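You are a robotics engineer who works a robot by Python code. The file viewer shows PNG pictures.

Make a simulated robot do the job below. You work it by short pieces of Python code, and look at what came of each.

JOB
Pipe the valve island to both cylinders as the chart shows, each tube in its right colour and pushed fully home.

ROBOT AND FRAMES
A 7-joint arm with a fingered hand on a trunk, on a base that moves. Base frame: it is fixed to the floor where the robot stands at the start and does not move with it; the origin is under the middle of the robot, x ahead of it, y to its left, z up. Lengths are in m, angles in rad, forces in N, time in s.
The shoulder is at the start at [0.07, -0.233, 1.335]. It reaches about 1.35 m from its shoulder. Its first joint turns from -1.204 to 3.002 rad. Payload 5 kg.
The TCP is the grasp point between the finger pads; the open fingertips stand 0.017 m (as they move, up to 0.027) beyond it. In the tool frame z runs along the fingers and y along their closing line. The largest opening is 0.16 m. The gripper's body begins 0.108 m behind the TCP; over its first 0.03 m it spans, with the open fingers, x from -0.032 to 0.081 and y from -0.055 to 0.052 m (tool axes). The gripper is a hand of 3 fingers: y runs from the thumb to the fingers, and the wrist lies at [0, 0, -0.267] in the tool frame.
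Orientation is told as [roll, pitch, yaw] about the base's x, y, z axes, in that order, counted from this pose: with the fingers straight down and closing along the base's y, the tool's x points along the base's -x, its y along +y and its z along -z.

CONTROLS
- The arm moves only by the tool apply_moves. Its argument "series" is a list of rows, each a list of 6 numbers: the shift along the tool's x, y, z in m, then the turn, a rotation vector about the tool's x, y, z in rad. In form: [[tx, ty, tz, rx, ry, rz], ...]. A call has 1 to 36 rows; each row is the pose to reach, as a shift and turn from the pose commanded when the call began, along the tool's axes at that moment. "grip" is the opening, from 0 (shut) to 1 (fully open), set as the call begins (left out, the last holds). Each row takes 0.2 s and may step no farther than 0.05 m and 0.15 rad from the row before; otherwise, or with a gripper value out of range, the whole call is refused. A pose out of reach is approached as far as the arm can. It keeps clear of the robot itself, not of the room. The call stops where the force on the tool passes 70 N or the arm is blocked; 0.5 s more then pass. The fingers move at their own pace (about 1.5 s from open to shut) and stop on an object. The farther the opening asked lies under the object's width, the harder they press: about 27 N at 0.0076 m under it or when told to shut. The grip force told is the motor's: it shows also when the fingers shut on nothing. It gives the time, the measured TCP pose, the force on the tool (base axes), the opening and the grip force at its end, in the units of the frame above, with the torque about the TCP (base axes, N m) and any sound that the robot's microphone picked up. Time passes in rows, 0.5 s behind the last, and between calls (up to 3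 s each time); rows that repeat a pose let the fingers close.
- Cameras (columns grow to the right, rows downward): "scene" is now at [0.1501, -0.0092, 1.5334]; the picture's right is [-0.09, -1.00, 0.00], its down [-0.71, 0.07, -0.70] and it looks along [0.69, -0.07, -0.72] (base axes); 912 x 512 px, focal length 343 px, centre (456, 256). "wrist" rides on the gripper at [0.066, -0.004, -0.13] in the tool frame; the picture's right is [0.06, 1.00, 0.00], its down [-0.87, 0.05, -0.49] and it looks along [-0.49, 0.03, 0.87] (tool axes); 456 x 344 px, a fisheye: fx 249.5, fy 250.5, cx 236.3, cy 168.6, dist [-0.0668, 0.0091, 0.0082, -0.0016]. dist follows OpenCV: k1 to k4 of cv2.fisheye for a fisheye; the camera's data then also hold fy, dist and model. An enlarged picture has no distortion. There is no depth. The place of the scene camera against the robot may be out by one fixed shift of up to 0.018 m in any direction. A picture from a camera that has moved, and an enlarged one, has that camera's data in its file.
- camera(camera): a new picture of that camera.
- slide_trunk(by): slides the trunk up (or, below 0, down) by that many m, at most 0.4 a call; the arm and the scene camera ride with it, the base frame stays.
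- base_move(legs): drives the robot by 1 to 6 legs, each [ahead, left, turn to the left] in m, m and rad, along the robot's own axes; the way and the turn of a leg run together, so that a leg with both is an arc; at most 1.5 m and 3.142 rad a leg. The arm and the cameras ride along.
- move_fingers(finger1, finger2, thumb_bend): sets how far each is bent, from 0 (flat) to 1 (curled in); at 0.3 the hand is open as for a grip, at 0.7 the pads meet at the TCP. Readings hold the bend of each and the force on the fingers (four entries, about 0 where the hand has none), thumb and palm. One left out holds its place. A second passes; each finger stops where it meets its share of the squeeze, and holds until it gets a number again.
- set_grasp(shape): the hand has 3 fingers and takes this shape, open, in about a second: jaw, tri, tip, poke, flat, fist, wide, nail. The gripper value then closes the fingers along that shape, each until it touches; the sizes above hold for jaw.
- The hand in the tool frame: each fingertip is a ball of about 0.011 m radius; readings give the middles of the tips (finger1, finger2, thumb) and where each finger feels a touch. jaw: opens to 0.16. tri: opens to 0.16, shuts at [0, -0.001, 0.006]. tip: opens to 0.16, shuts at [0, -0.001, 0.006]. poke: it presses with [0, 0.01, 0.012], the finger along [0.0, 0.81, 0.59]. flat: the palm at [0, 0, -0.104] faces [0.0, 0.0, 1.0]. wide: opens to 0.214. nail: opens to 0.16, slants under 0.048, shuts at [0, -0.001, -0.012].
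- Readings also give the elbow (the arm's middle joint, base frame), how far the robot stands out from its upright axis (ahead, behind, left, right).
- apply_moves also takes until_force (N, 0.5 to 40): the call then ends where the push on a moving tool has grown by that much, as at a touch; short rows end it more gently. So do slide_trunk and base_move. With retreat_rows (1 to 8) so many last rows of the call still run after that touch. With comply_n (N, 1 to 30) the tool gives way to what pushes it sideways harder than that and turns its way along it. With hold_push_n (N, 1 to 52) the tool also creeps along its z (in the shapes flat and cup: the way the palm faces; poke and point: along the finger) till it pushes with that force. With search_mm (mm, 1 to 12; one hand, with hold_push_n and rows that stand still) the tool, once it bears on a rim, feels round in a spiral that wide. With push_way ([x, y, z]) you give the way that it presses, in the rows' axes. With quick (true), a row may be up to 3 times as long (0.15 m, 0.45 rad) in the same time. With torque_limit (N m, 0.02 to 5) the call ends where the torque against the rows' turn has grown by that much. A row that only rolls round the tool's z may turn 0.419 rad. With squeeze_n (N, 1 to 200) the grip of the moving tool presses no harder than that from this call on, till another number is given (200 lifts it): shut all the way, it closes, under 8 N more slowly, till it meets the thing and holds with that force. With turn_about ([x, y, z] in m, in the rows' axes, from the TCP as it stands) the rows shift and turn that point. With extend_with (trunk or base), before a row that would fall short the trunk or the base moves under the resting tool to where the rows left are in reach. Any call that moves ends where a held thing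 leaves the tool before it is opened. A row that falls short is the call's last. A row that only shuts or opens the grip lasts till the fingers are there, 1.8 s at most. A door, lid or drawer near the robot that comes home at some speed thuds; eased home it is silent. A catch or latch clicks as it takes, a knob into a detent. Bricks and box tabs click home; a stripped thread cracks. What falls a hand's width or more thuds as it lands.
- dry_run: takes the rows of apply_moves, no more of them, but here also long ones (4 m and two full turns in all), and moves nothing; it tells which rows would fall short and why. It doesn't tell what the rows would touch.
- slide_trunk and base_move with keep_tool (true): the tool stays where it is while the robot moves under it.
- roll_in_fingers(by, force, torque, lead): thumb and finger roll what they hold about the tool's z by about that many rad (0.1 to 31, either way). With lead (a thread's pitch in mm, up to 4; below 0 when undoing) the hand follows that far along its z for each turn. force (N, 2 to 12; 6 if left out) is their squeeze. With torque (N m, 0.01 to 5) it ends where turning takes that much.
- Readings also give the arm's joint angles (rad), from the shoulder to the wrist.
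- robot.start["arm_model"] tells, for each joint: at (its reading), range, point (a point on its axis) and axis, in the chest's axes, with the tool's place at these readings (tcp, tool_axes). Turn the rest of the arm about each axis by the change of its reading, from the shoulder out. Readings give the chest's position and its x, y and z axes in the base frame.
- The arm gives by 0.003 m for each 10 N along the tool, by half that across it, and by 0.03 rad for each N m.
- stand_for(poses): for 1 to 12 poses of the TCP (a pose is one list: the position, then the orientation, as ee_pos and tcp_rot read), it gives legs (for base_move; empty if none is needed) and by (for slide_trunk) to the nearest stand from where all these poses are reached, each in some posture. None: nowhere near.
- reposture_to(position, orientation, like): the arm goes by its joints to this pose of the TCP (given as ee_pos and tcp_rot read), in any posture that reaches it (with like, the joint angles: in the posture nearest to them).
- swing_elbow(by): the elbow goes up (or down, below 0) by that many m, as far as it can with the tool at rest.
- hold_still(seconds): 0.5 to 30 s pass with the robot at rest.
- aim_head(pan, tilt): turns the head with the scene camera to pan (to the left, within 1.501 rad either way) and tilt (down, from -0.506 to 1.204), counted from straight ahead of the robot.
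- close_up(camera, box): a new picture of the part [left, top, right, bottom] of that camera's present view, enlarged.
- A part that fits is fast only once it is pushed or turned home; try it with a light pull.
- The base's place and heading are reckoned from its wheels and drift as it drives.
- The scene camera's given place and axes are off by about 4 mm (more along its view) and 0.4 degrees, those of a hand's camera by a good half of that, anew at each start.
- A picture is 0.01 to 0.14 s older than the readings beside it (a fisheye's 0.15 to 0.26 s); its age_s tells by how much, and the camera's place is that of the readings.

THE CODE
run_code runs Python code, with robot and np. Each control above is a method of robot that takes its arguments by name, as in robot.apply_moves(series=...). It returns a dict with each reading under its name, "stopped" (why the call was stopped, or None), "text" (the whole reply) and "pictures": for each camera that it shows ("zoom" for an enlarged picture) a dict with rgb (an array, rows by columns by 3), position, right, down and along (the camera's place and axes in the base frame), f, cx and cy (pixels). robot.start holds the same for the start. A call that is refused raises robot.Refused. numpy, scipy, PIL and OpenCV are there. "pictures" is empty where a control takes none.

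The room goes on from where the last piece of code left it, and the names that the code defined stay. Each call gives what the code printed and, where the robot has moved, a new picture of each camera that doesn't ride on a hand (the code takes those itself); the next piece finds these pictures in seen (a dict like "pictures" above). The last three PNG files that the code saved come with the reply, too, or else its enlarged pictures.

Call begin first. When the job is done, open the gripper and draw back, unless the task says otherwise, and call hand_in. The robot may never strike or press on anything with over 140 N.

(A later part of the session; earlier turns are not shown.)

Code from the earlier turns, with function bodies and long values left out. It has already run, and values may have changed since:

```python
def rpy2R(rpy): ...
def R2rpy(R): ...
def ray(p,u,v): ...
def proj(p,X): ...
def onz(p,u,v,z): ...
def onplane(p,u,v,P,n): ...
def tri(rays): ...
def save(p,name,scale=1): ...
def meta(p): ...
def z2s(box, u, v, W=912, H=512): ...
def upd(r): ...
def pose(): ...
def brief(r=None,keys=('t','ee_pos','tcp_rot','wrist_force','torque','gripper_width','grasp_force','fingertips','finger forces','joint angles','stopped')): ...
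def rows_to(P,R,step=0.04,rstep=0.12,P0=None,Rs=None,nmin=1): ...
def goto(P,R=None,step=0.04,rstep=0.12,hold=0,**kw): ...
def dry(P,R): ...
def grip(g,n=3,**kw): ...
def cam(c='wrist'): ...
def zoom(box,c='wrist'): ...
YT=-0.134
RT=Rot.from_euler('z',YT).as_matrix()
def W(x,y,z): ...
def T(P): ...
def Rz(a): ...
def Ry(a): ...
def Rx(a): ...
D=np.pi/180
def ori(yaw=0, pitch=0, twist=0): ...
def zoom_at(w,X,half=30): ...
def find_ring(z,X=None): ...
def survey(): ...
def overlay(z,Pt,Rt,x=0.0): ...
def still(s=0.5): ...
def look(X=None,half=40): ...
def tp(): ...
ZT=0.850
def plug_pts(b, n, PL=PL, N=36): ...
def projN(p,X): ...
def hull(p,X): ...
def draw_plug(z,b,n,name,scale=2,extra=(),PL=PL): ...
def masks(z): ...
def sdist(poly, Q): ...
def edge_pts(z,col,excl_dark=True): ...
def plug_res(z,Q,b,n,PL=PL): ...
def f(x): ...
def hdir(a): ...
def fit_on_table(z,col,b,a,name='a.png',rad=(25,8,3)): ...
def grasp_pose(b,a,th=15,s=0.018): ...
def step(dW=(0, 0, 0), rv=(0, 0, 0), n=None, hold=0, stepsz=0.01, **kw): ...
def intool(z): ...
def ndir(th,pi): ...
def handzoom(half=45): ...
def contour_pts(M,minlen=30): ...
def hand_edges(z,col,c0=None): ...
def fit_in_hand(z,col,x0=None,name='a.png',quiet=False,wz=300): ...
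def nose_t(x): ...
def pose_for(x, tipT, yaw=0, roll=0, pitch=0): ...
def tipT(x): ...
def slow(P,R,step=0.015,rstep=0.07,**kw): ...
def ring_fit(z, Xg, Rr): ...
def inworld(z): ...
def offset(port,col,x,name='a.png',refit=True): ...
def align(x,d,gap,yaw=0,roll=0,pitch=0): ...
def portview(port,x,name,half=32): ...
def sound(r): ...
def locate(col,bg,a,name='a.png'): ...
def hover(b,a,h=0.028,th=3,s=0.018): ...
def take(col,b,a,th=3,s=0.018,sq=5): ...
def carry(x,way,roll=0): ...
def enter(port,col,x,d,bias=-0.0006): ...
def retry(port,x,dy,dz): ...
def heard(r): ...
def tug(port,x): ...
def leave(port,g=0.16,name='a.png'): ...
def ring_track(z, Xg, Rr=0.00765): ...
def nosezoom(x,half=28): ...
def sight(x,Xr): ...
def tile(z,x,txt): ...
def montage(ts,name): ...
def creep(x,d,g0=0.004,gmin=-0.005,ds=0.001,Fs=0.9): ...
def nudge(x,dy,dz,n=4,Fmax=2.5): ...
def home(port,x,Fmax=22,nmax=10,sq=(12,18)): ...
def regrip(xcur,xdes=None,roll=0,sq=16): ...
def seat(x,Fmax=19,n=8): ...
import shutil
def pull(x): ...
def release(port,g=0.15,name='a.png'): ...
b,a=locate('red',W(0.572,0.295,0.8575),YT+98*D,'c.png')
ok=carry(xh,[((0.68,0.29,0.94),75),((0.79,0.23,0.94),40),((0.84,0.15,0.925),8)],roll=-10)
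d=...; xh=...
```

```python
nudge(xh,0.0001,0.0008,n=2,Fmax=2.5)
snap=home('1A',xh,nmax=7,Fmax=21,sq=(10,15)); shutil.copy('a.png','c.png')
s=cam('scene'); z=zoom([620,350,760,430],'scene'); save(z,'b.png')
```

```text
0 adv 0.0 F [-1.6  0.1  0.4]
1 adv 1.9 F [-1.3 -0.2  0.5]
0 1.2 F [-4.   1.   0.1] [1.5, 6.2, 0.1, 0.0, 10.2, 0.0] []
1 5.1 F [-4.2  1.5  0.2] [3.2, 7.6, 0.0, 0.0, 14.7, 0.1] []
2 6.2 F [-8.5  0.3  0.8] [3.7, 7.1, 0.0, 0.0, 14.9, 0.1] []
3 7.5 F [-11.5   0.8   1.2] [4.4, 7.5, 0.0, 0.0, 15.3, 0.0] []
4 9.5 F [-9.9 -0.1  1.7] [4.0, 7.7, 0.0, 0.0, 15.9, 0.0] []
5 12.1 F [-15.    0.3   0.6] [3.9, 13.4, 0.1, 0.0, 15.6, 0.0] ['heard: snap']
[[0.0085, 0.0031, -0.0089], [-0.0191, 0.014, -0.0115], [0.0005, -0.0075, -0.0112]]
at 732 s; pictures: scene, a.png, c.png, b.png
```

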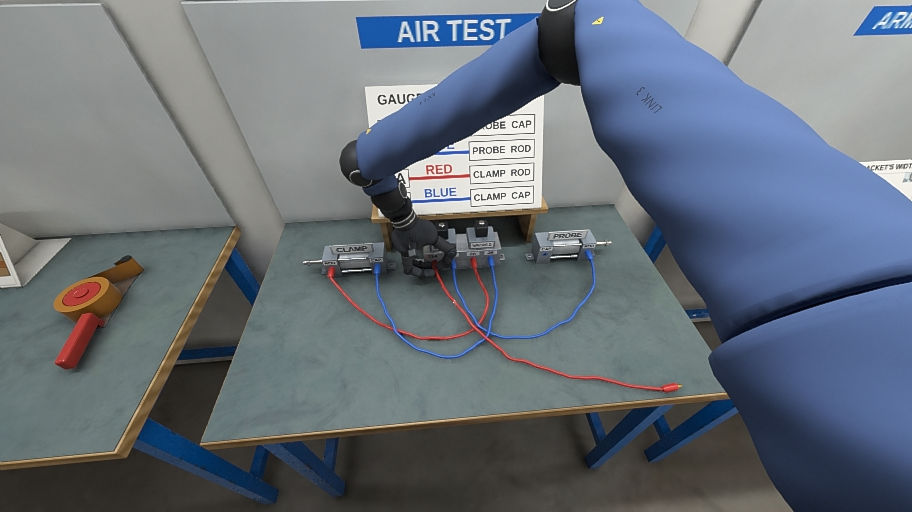

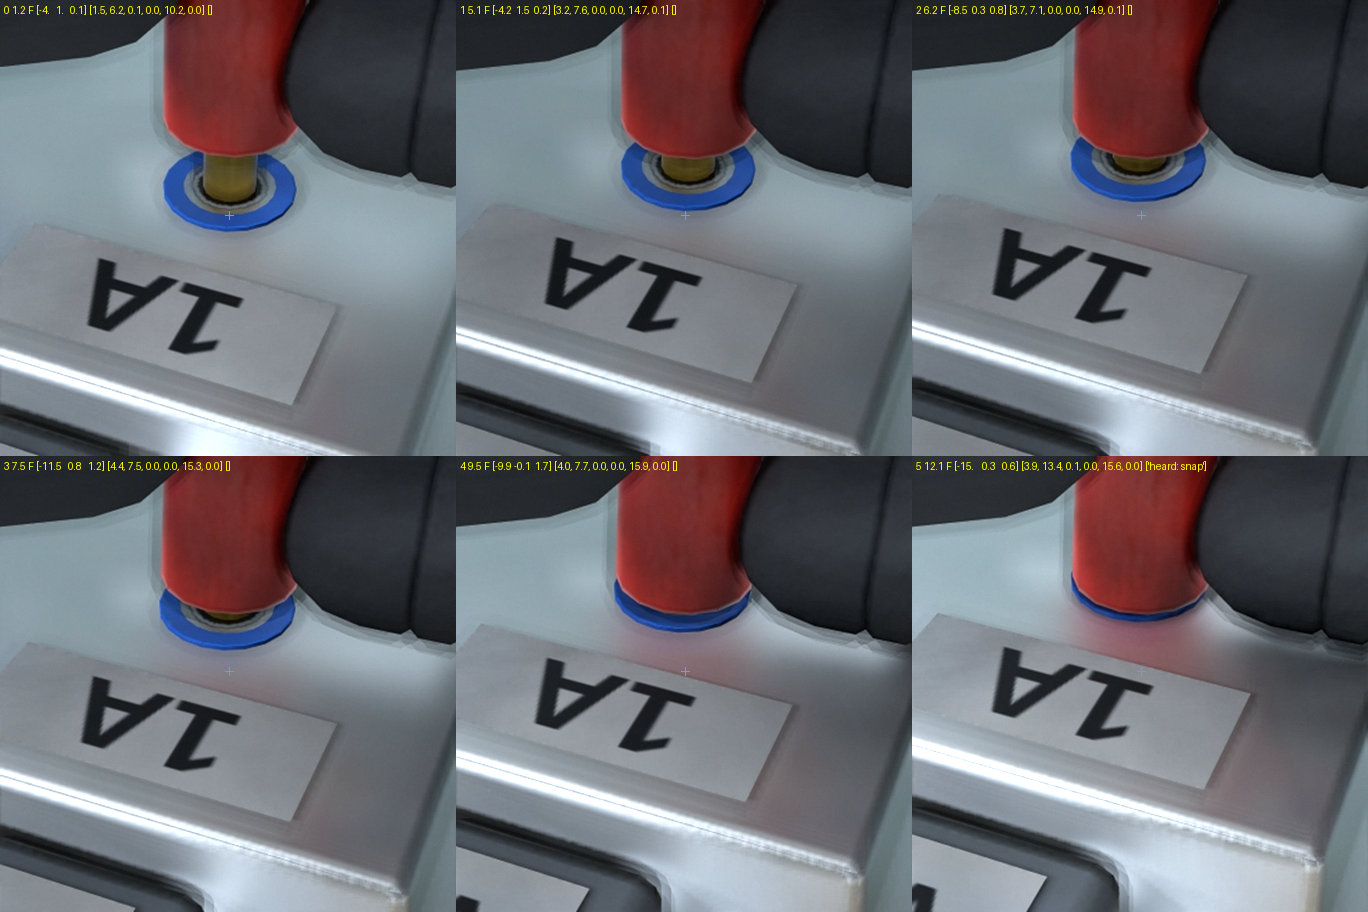

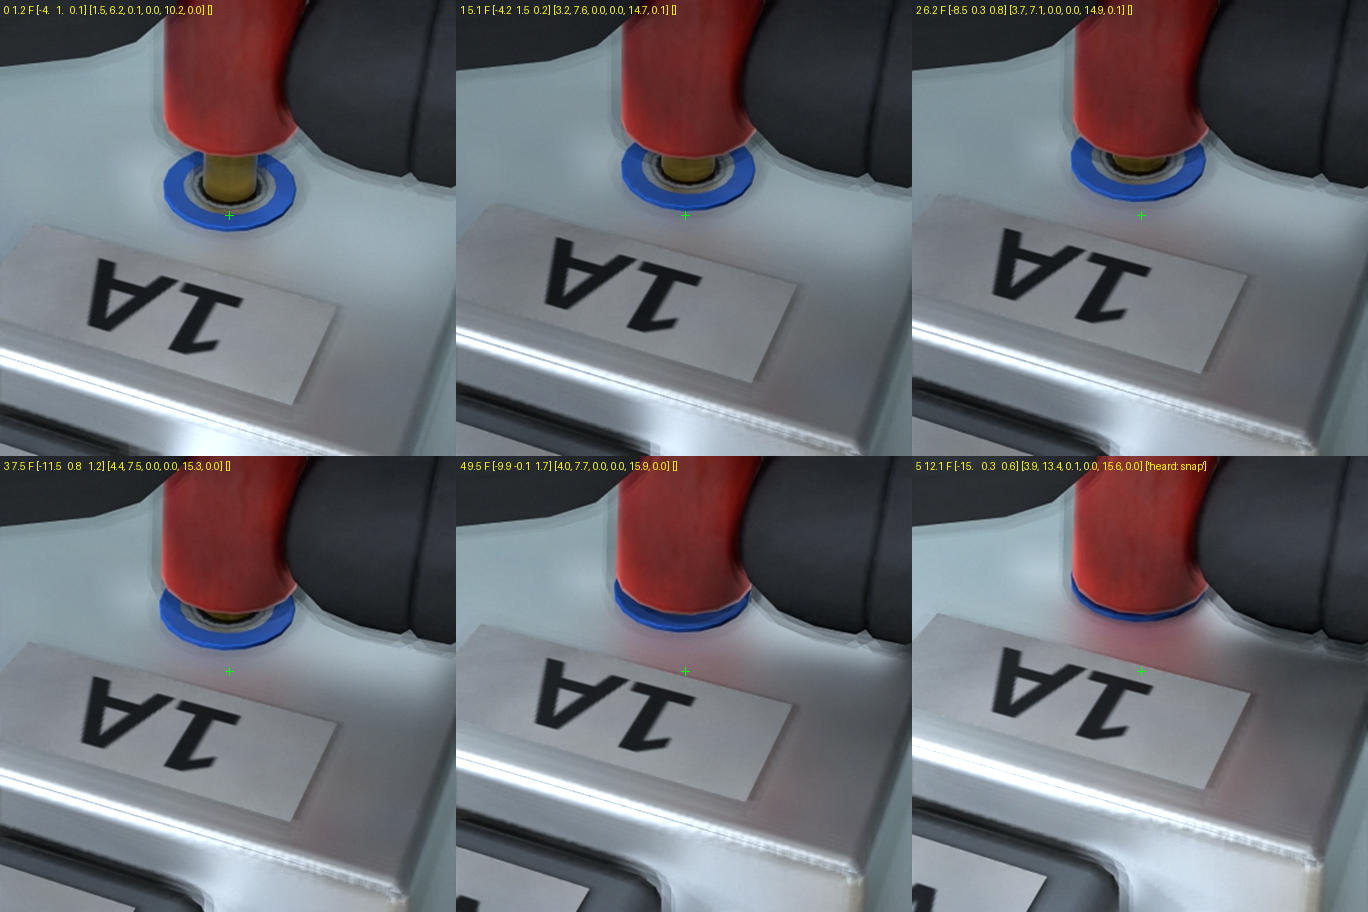

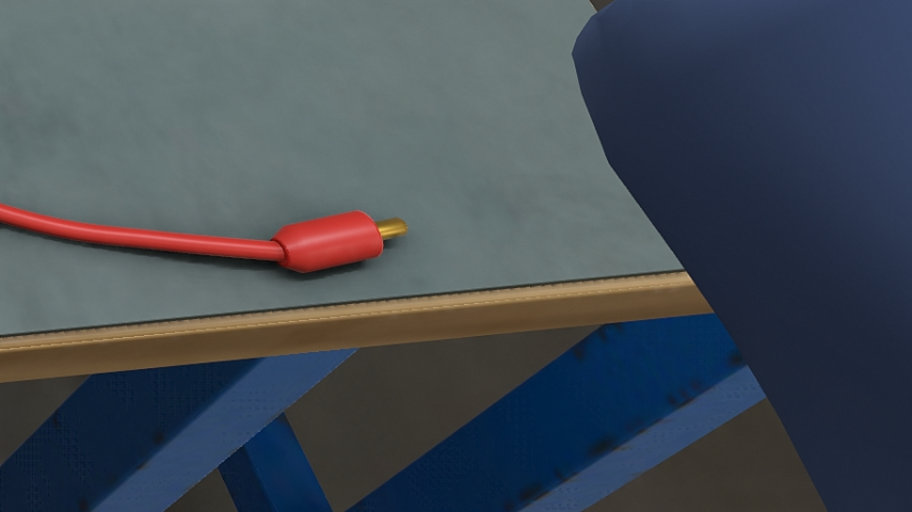

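```python
seat(xh,Fmax=20,n=3); pull(xh); release('1A',name='a.png')
r=goto(W(0.72,-0.10,1.0),ori(-20,0))
P=W(0.548,-0.345,0.935);R=ori(-80,0); print(dry(P,R))
r=goto(P,R,grip=0.17,hold=1); still(); brief()
w=cam(); save(w,'b.png',2)
b,a=locate('red',W(0.548,-0.365,0.8575),YT-80*D,'c.png')
```

```text
0 0.1 F [-16.1   1.1   0.9] [4.1, 14.5, 0.0, 0.0, 15.0, 0.0] []
1 0.4 F [-19.4  -0.    3.4] [4.1, 16.6, 0.0, 0.1, 16.4, 0.1] []
2 -0.5 F [-23.    0.2   4.4] [4.6, 18.2, 0.1, 0.0, 17.0, 0.0] []
[[0.0077, 0.0027, -0.0086], [-0.02, 0.0162, -0.0131], [-0.0004, -0.0081, -0.011]]
pull [ 5.3222  1.8375 -0.42  ] [0.9356 0.1113 0.8878] []
open F [-0.8, 0.2, -0.7] [0.0, 0.4, 0.0, 0.0, 0.1, 0.1]
every row is in reach
fingertips at the last pose, as now bent (base frame): [[0.518, -0.397, 0.945], [0.518, -0.427, 0.945], [0.472, -0.414, 0.946]]
t=751.4 | ee_pos=[0.4958, -0.4139, 0.9334] | tcp_rot=[0.001, -0.002, -1.532] | wrist_force=[-0.7, 1.4, 0.3] | torque=[0.0, 0.03, 0.0] | gripper_width=0.0263 | grasp_force=0.1 | fingertips=[[0.0148, 0.0242, -0.0116], [-0.0149, 0.0238, -0.0124], [-0.0003, -0.0254, -0.0136]] | finger forces=[0.1, 0.0, 0.0, 0.0, 0.1, 0.0] | joint angles=[2.019, 1.487, -2.283, 2.426, -1.37, -0.182, 2.307] | stopped=None
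plug [ 0.5415 -0.3745  0.8575] dir -83.7 rms 0.44 477
at 751 s; pictures: scene, a.png, b.png, c.png
```

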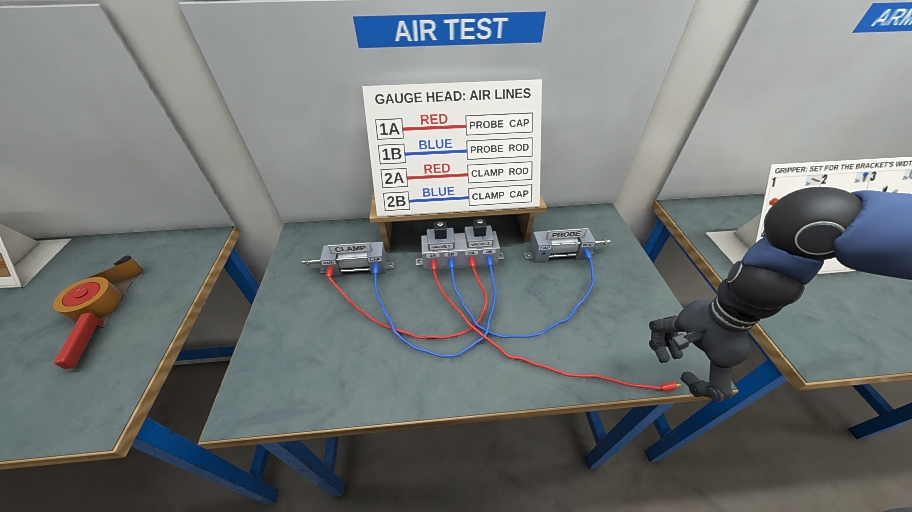

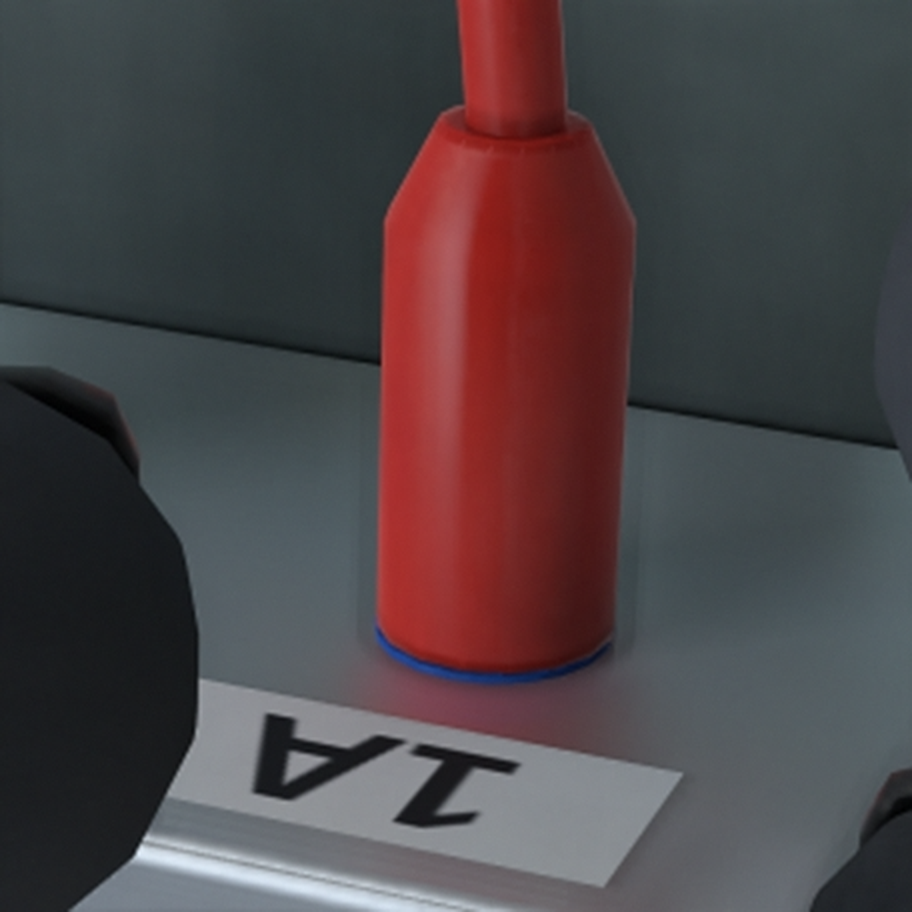

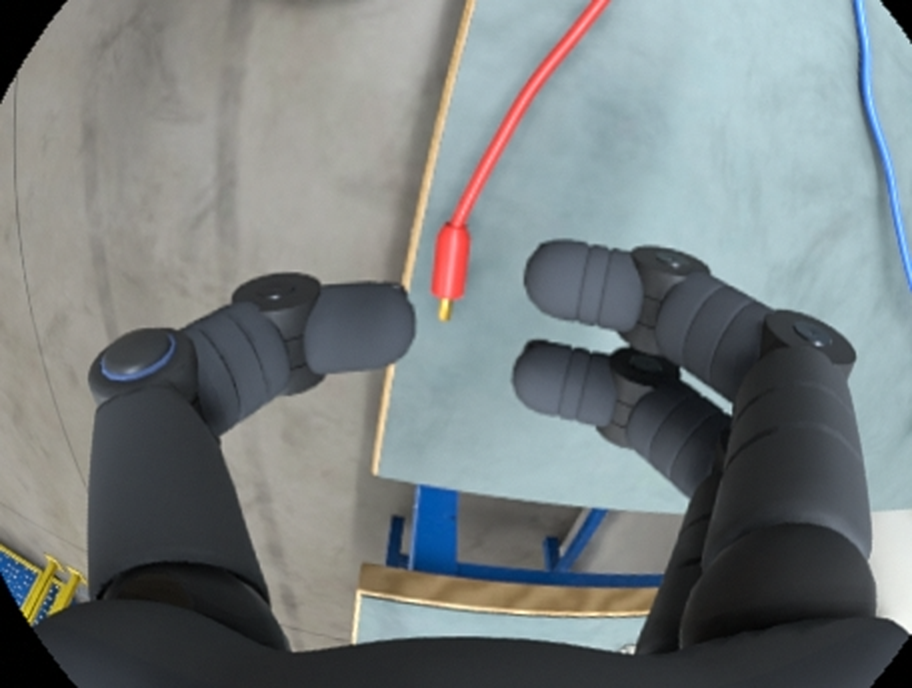

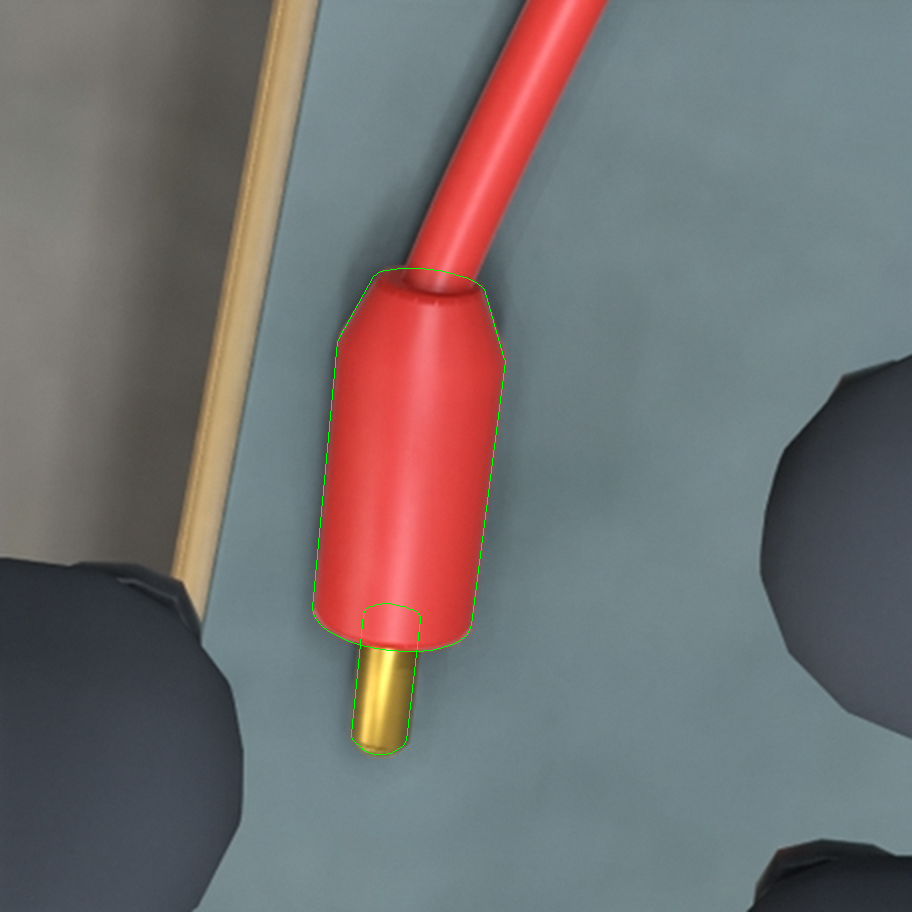

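```python
P,R=grasp_pose(b,a,0,0.012); P[2]=ZT
r=goto(P+[0,0,0.025]-0.003*RT[:,0],R,hold=1); still()
b,a=locate('red',b,a,None)
r=step((0,0,ZT+0.0025-tp()[2]),stepsz=0.004,until_force=3); brief()
if not r['stopped']:
    r=step((0.06,0.008,0),stepsz=0.005,until_force=4); still()
save(cam(),'b.png',2)
r=step((-0.005,0,0),n=1); r=step((0,0,0.027),stepsz=0.009,hold=1); still()
b,a=locate('red',b+W(0.05,0.006,0),a,'c.png')
```

```text
plug [ 0.5423 -0.3734  0.8575] dir -83.7 rms 0.57 628
t=754.2 | ee_pos=[0.4851, -0.4222, 0.8524] | tcp_rot=[-0.003, 0.0, -1.593] | wrist_force=[0.2, 0.4, -0.1] | torque=[0.0, -0.03, 0.05] | gripper_width=0.0263 | grasp_force=0.0 | fingertips=[[0.0148, 0.0242, -0.0116], [-0.0149, 0.0238, -0.0124], [-0.0003, -0.0254, -0.0136]] | finger forces=[0.1, 0.0, 0.1, 0.0, 0.0, 0.0] | joint angles=[1.836, 1.477, -2.311, 2.349, -1.208, -0.312, 2.267] | stopped=None
plug [ 0.588  -0.3714  0.8575] dir -82.9 rms 0.5 601
at 760 s; pictures: scene, b.png, c.png
```

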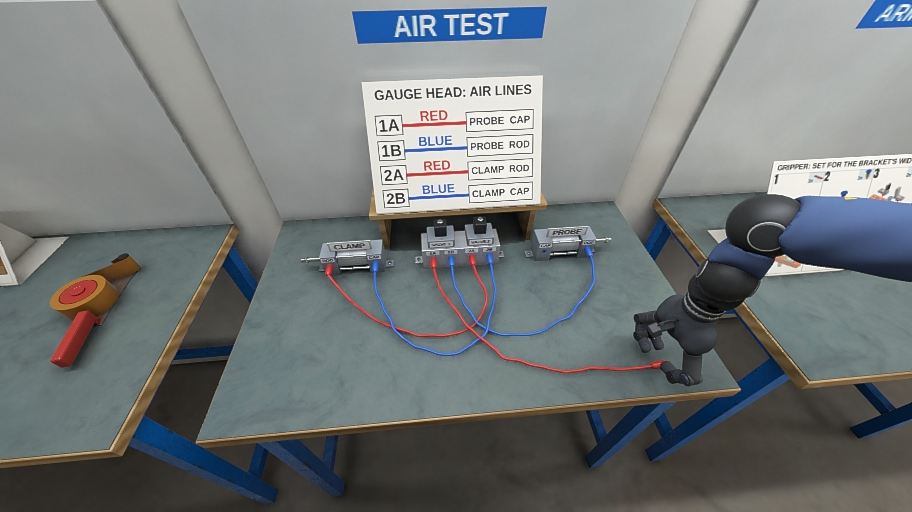

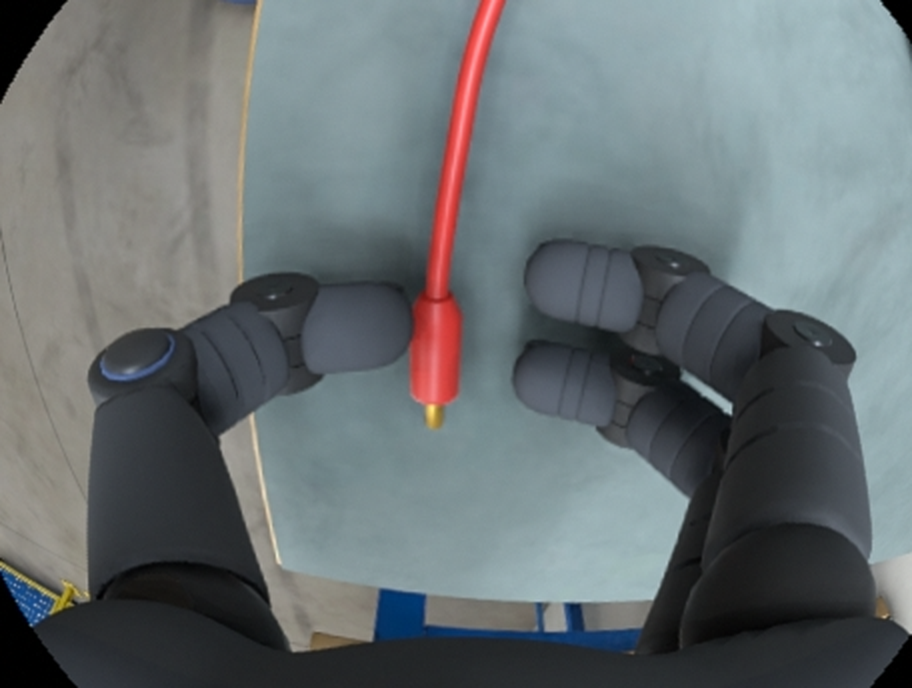

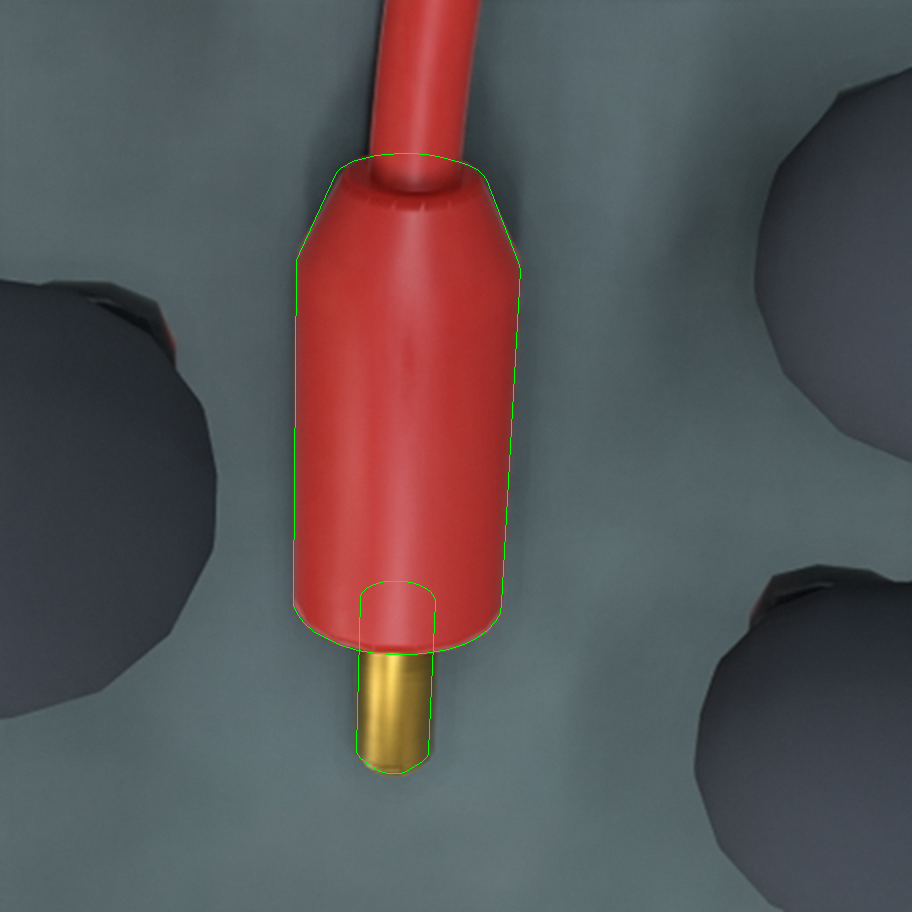

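```python
b,a=locate('red',b,a,None)
hover(b,a,th=4,s=0.018); xh=take('red',b,a,th=4,s=0.018)
```

```text
plug [ 0.588  -0.3713  0.8575] dir -82.8 rms 0.51 601
plug [ 0.5873 -0.3731  0.8575] dir -82.9 rms 0.5 587
corr [-0.0005 -0.0016 -0.0295]
STOPPED stopped in row 9: the force on the tool changed by as much as was asked; the commanded pose now lies on the row's line, as far along as the tool got
down at [ 0.5852 -0.3468  0.8481] [[0.0146, 0.0182, -0.0006], [-0.0152, 0.0176, -0.0014], [-0.0003, -0.0251, -0.0013]]
t=767.7 | ee_pos=[0.5337, -0.4217, 0.848] | tcp_rot=[0.002, 0.0, -1.512] | wrist_force=[-0.2, 0.5, 2.8] | torque=[0.03, 0.02, 0.0] | gripper_width=0.0058 | grasp_force=5.0 | fingertips=[[0.0149, 0.0076, -0.0106], [-0.0157, 0.0162, -0.0117], [-0.0002, -0.0176, -0.0133]] | finger forces=[0.9, 2.7, 0.0, 0.0, 5.9, 0.1] | joint angles=[1.71, 1.401, -2.154, 2.279, -1.21, -0.271, 2.201] | stopped=None
[[0.0149, 0.007, -0.0013], [-0.0158, 0.0066, -0.0106], [-0.0006, -0.01, -0.0099]]
in hand b(mm) [-24.2  -1.4  -9.9] twist -6.9 nose down -0.9 inl 143 / 161 54 / 58
t=770.2 | ee_pos=[0.5328, -0.423, 0.8871] | tcp_rot=[0.002, 0.0, -1.512] | wrist_force=[0.6, 0.1, -0.3] | torque=[0.03, 0.01, -0.02] | gripper_width=0.0057 | grasp_force=2.8 | fingertips=[[0.0153, 0.0082, -0.011], [-0.0155, 0.0163, -0.0106], [-0.0002, -0.0176, -0.0133]] | finger forces=[0.0, 2.1, 0.0, 0.0, 4.5, 0.0] | joint angles=[1.758, 1.428, -2.098, 2.32, -1.299, -0.216, 2.236] | stopped=None
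[None, [-0.0158, 0.0073, -0.0103], [-0.0023, -0.0081, -0.0099]]
in hand b(mm) [-25.3  -1.5  -8. ] twist -6.4 nose down -0.4 inl 148 / 162 43 / 57
at 770 s; pictures: scene, a.png, b.png
```

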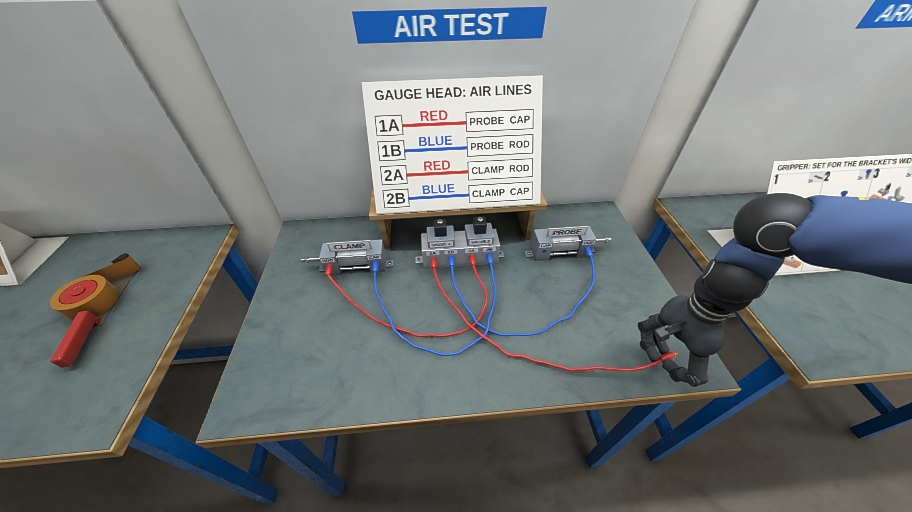

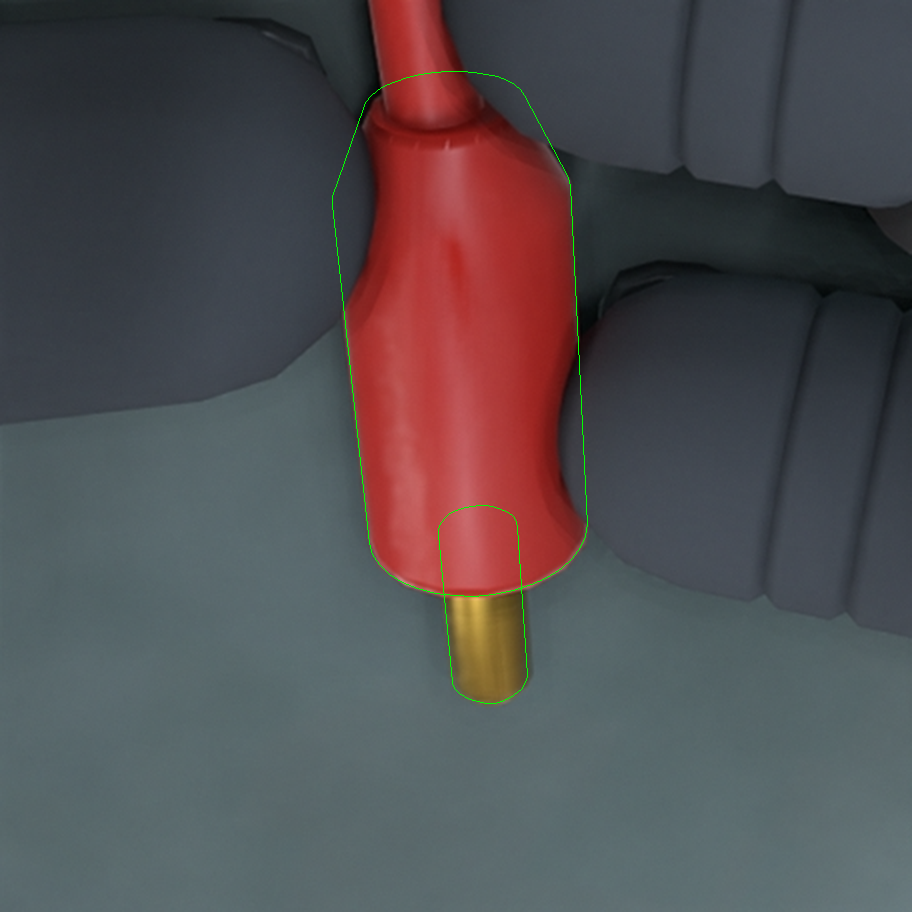

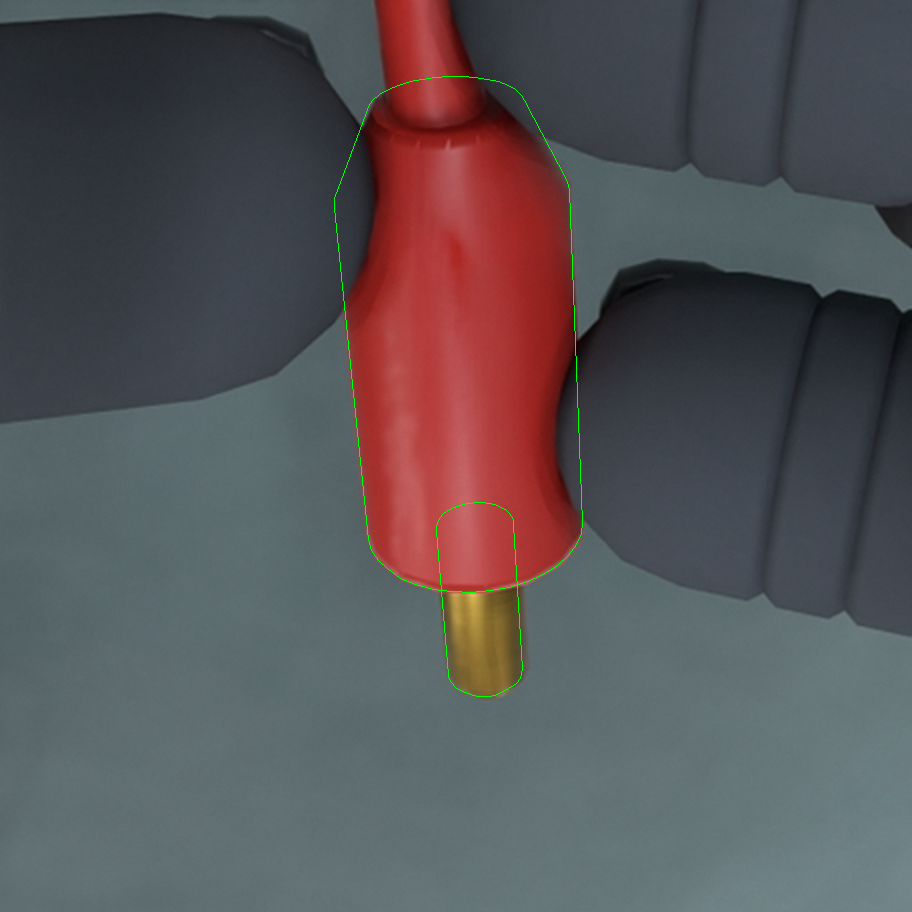

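```python
ok=carry(xh,[((0.70,-0.36,0.92),-60),((0.80,-0.28,0.925),-30),((0.85,-0.21,0.912),-5),((0.875,-0.196,0.896),0)])
if ok:
    xh,d=offset('pCAP','red',xh,None)
    align(xh,d+[0,0,0.004],0.018); xh,d=offset('pCAP','red',xh,'a.png')
    save(cam(),'b.png',2); brief()
```

```text
t=778.0 | ee_pos=[0.8047, -0.3024, 0.8864] | tcp_rot=[-0.001, 0.003, -0.246] | wrist_force=[0.8, 0.9, -0.9] | torque=[0.02, 0.01, 0.02] | gripper_width=0.0057 | grasp_force=3.3 | fingertips=[[0.0153, 0.0082, -0.011], [-0.0155, 0.0163, -0.0106], [-0.0002, -0.0176, -0.0133]] | finger forces=[0.0, 2.3, 0.0, 0.1, 4.5, 0.0] | joint angles=[1.716, 0.853, -2.053, 1.894, -1.19, -0.03, 1.126] | stopped=None
[None, [-0.0152, 0.007, -0.0097], [-0.0022, -0.0092, -0.0093]]
in hand b(mm) [-26.4  -1.5  -6.6] twist -6.2 nose down -0.2 inl 104 / 135 53 / 56
ring [ 0.921  -0.1939  0.8898] sd 0.065 nose->ring mm [43.1  2.8 -3.1] axis yaw,up -0.2 0.0
in hand b(mm) [-26.4  -1.5  -6.6] twist -6.2 nose down -0.2 inl 116 / 142 54 / 56
ring [ 0.9209 -0.1927  0.892 ] sd 0.072 nose->ring mm [18.1 -0.4 -3.4] axis yaw,up 0.3 0.1
t=779.8 | ee_pos=[0.8298, -0.3017, 0.8888] | tcp_rot=[0.002, 0.002, -0.236] | wrist_force=[0.0, -0.2, 0.2] | torque=[0.03, -0.01, -0.03] | gripper_width=0.0057 | grasp_force=3.5 | fingertips=[[0.0153, 0.0082, -0.011], [-0.0155, 0.0163, -0.0106], [-0.0002, -0.0176, -0.0133]] | finger forces=[0.0, 2.3, 0.0, 0.0, 4.7, 0.0] | joint angles=[1.709, 0.824, -2.04, 1.834, -1.192, -0.007, 1.091] | stopped=None
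at 780 s; pictures: scene, a.png, b.png
```

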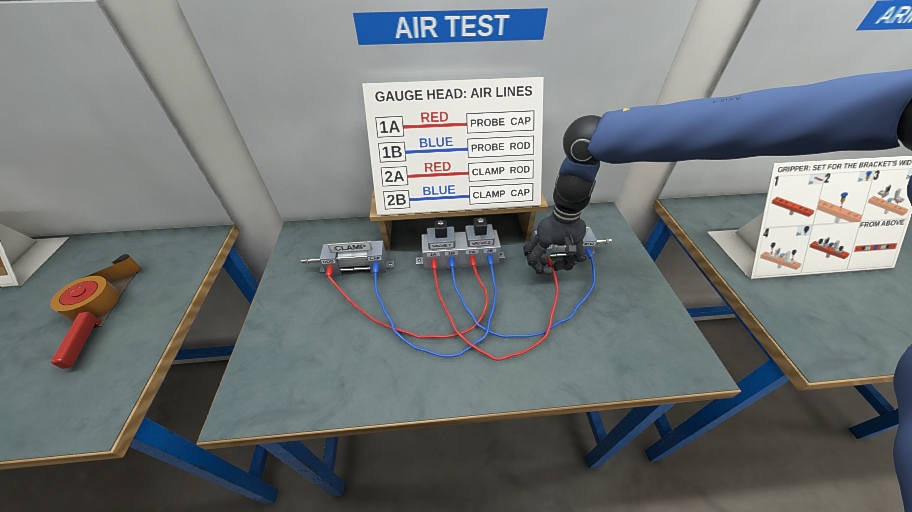

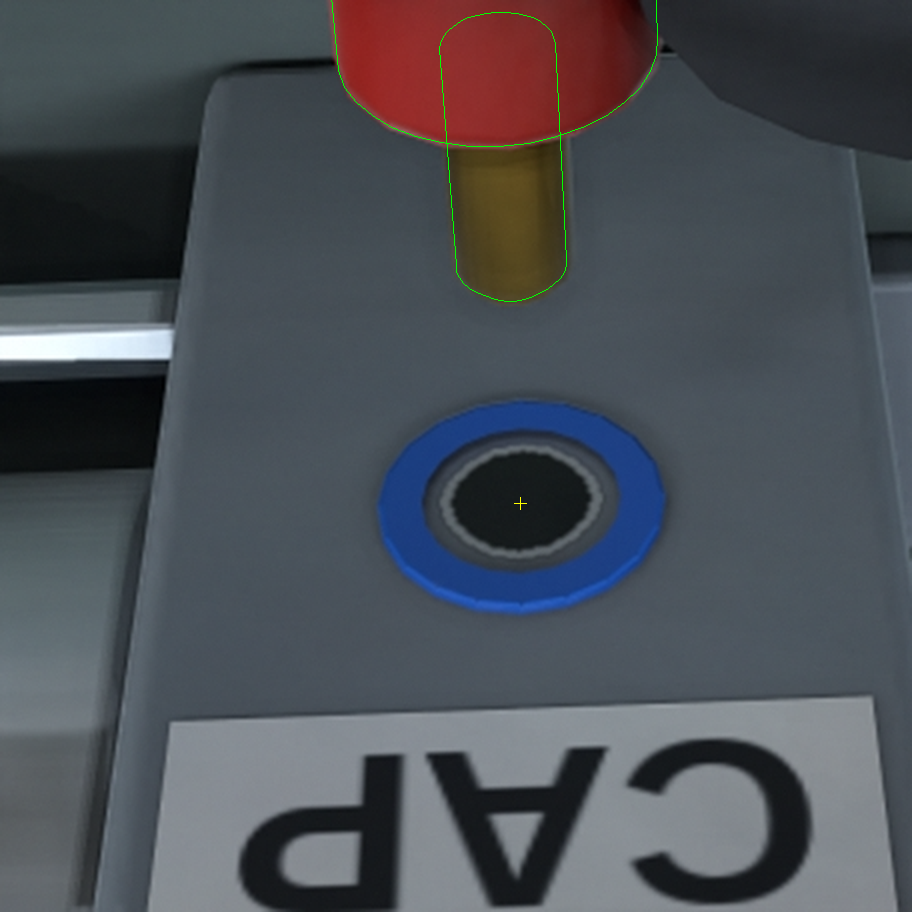

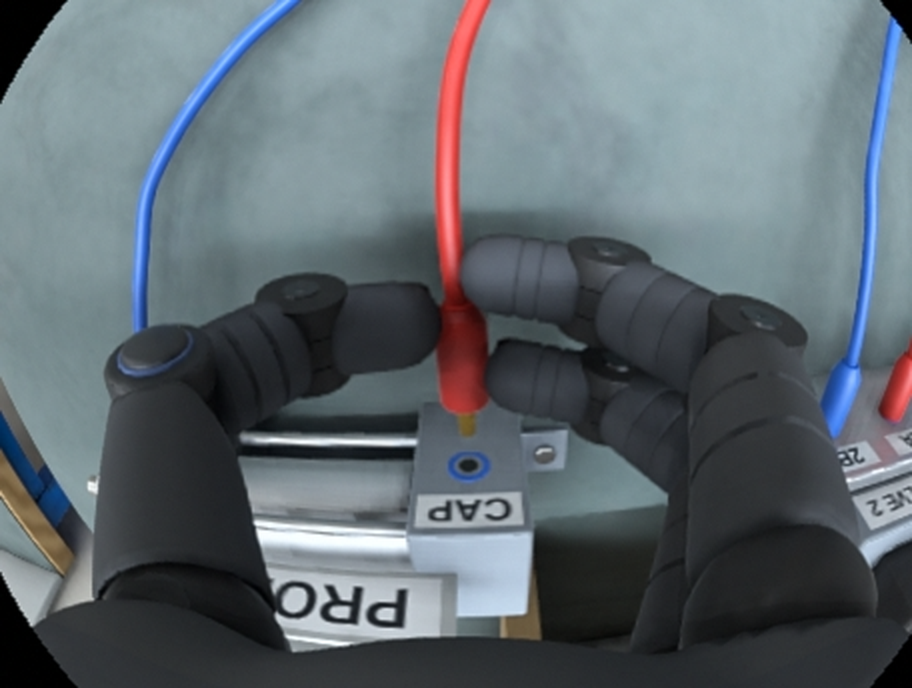

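```python
Xr=creep(xh,d,g0=0.002,gmin=-0.0036,ds=0.0008,Fs=0.8)
```

```text
0 gap 4.7 e [ 0.2 -0.4] F [0. 0. 0.] k 160
1 gap 2.0 e [-0.1 -0.2] F [-0.  -0.1 -0. ] k 163
2 gap 1.3 e [-0.2 -0.6] F [ 0.  -0.1  0.1] k 166
3 gap 1.1 e [0.6 0.7] F [ 0.2  0.1 -0.3] k 167
4 gap 1.8 e [-0.6  0.1] F [ 0.1 -0.1  0.1] k 167
5 gap -0.5 e [ 0.3 -0.2] F [ 0.1  0.1 -0.1] k 168
6 gap -1.7 e [ 0.1 -0.5] F [ 0.2 -0.2  0.1] k 168
7 gap -2.4 e [-0.  -0.5] F [-0.1  0.   0. ] k 171
8 gap -3.1 e [-0.3  0.7] F [-0.5  0.   0.6] k 173
9 gap -4.1 e [-0.3  0.1] F [-1.7  0.   1. ] k 173
at 796 s; pictures: scene, a.png
```

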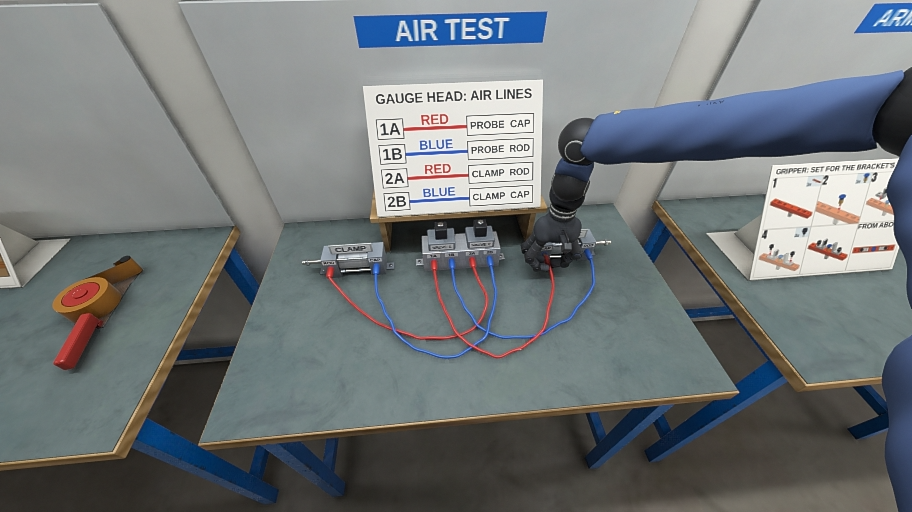

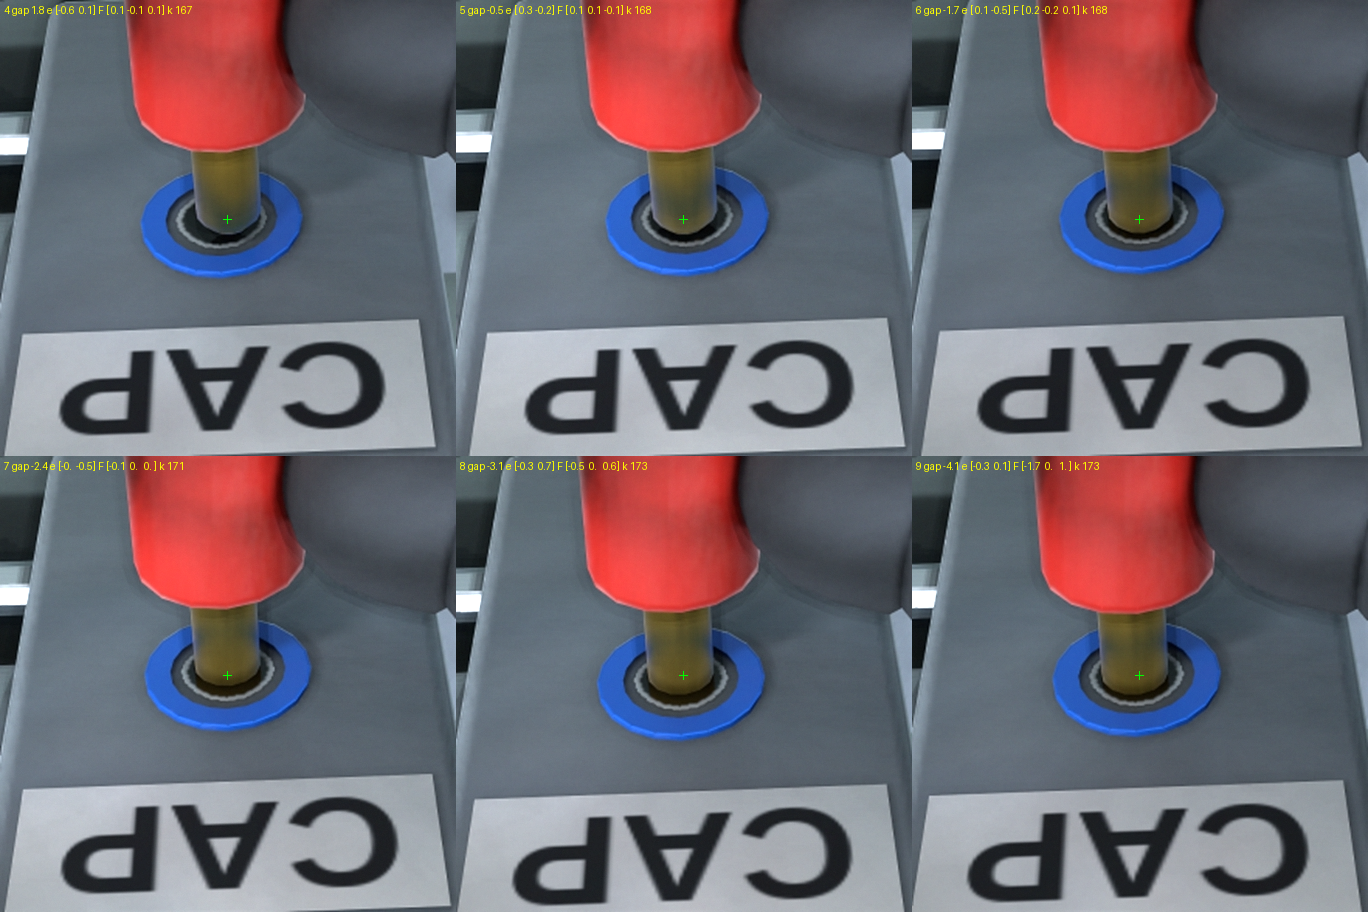

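```python
nudge(xh,-0.0004,0.0008,n=2,Fmax=2.3); shutil.copy('a.png','b.png')
snap=home('pCAP',xh,nmax=7,Fmax=20,sq=(10,15))
```

```text
0 adv 0.2 F [-1.1  0.6  0.5]
1 adv 1.6 F [-2.   0.1  0.2]
0 3.1 F [-3.7  1.   0.7] [0.1, 6.0, 0.1, 0.0, 10.1, 0.0] []
1 3.7 F [-5.2  0.7  0.2] [0.5, 8.3, 0.1, 0.0, 14.2, 0.0] []
2 5.9 F [-9.7  1.6  0.8] [0.8, 8.9, 0.0, 0.0, 14.5, 0.1] []
3 10.3 F [-9.9  2.2  1.4] [0.9, 9.7, 0.1, 0.0, 14.7, 0.0] ['heard: snap']
[[0.0059, 0.0036, -0.0084], [-0.0162, 0.0078, -0.011], [-0.0011, -0.008, -0.0104]]
at 804 s; pictures: scene, b.png, a.png
```

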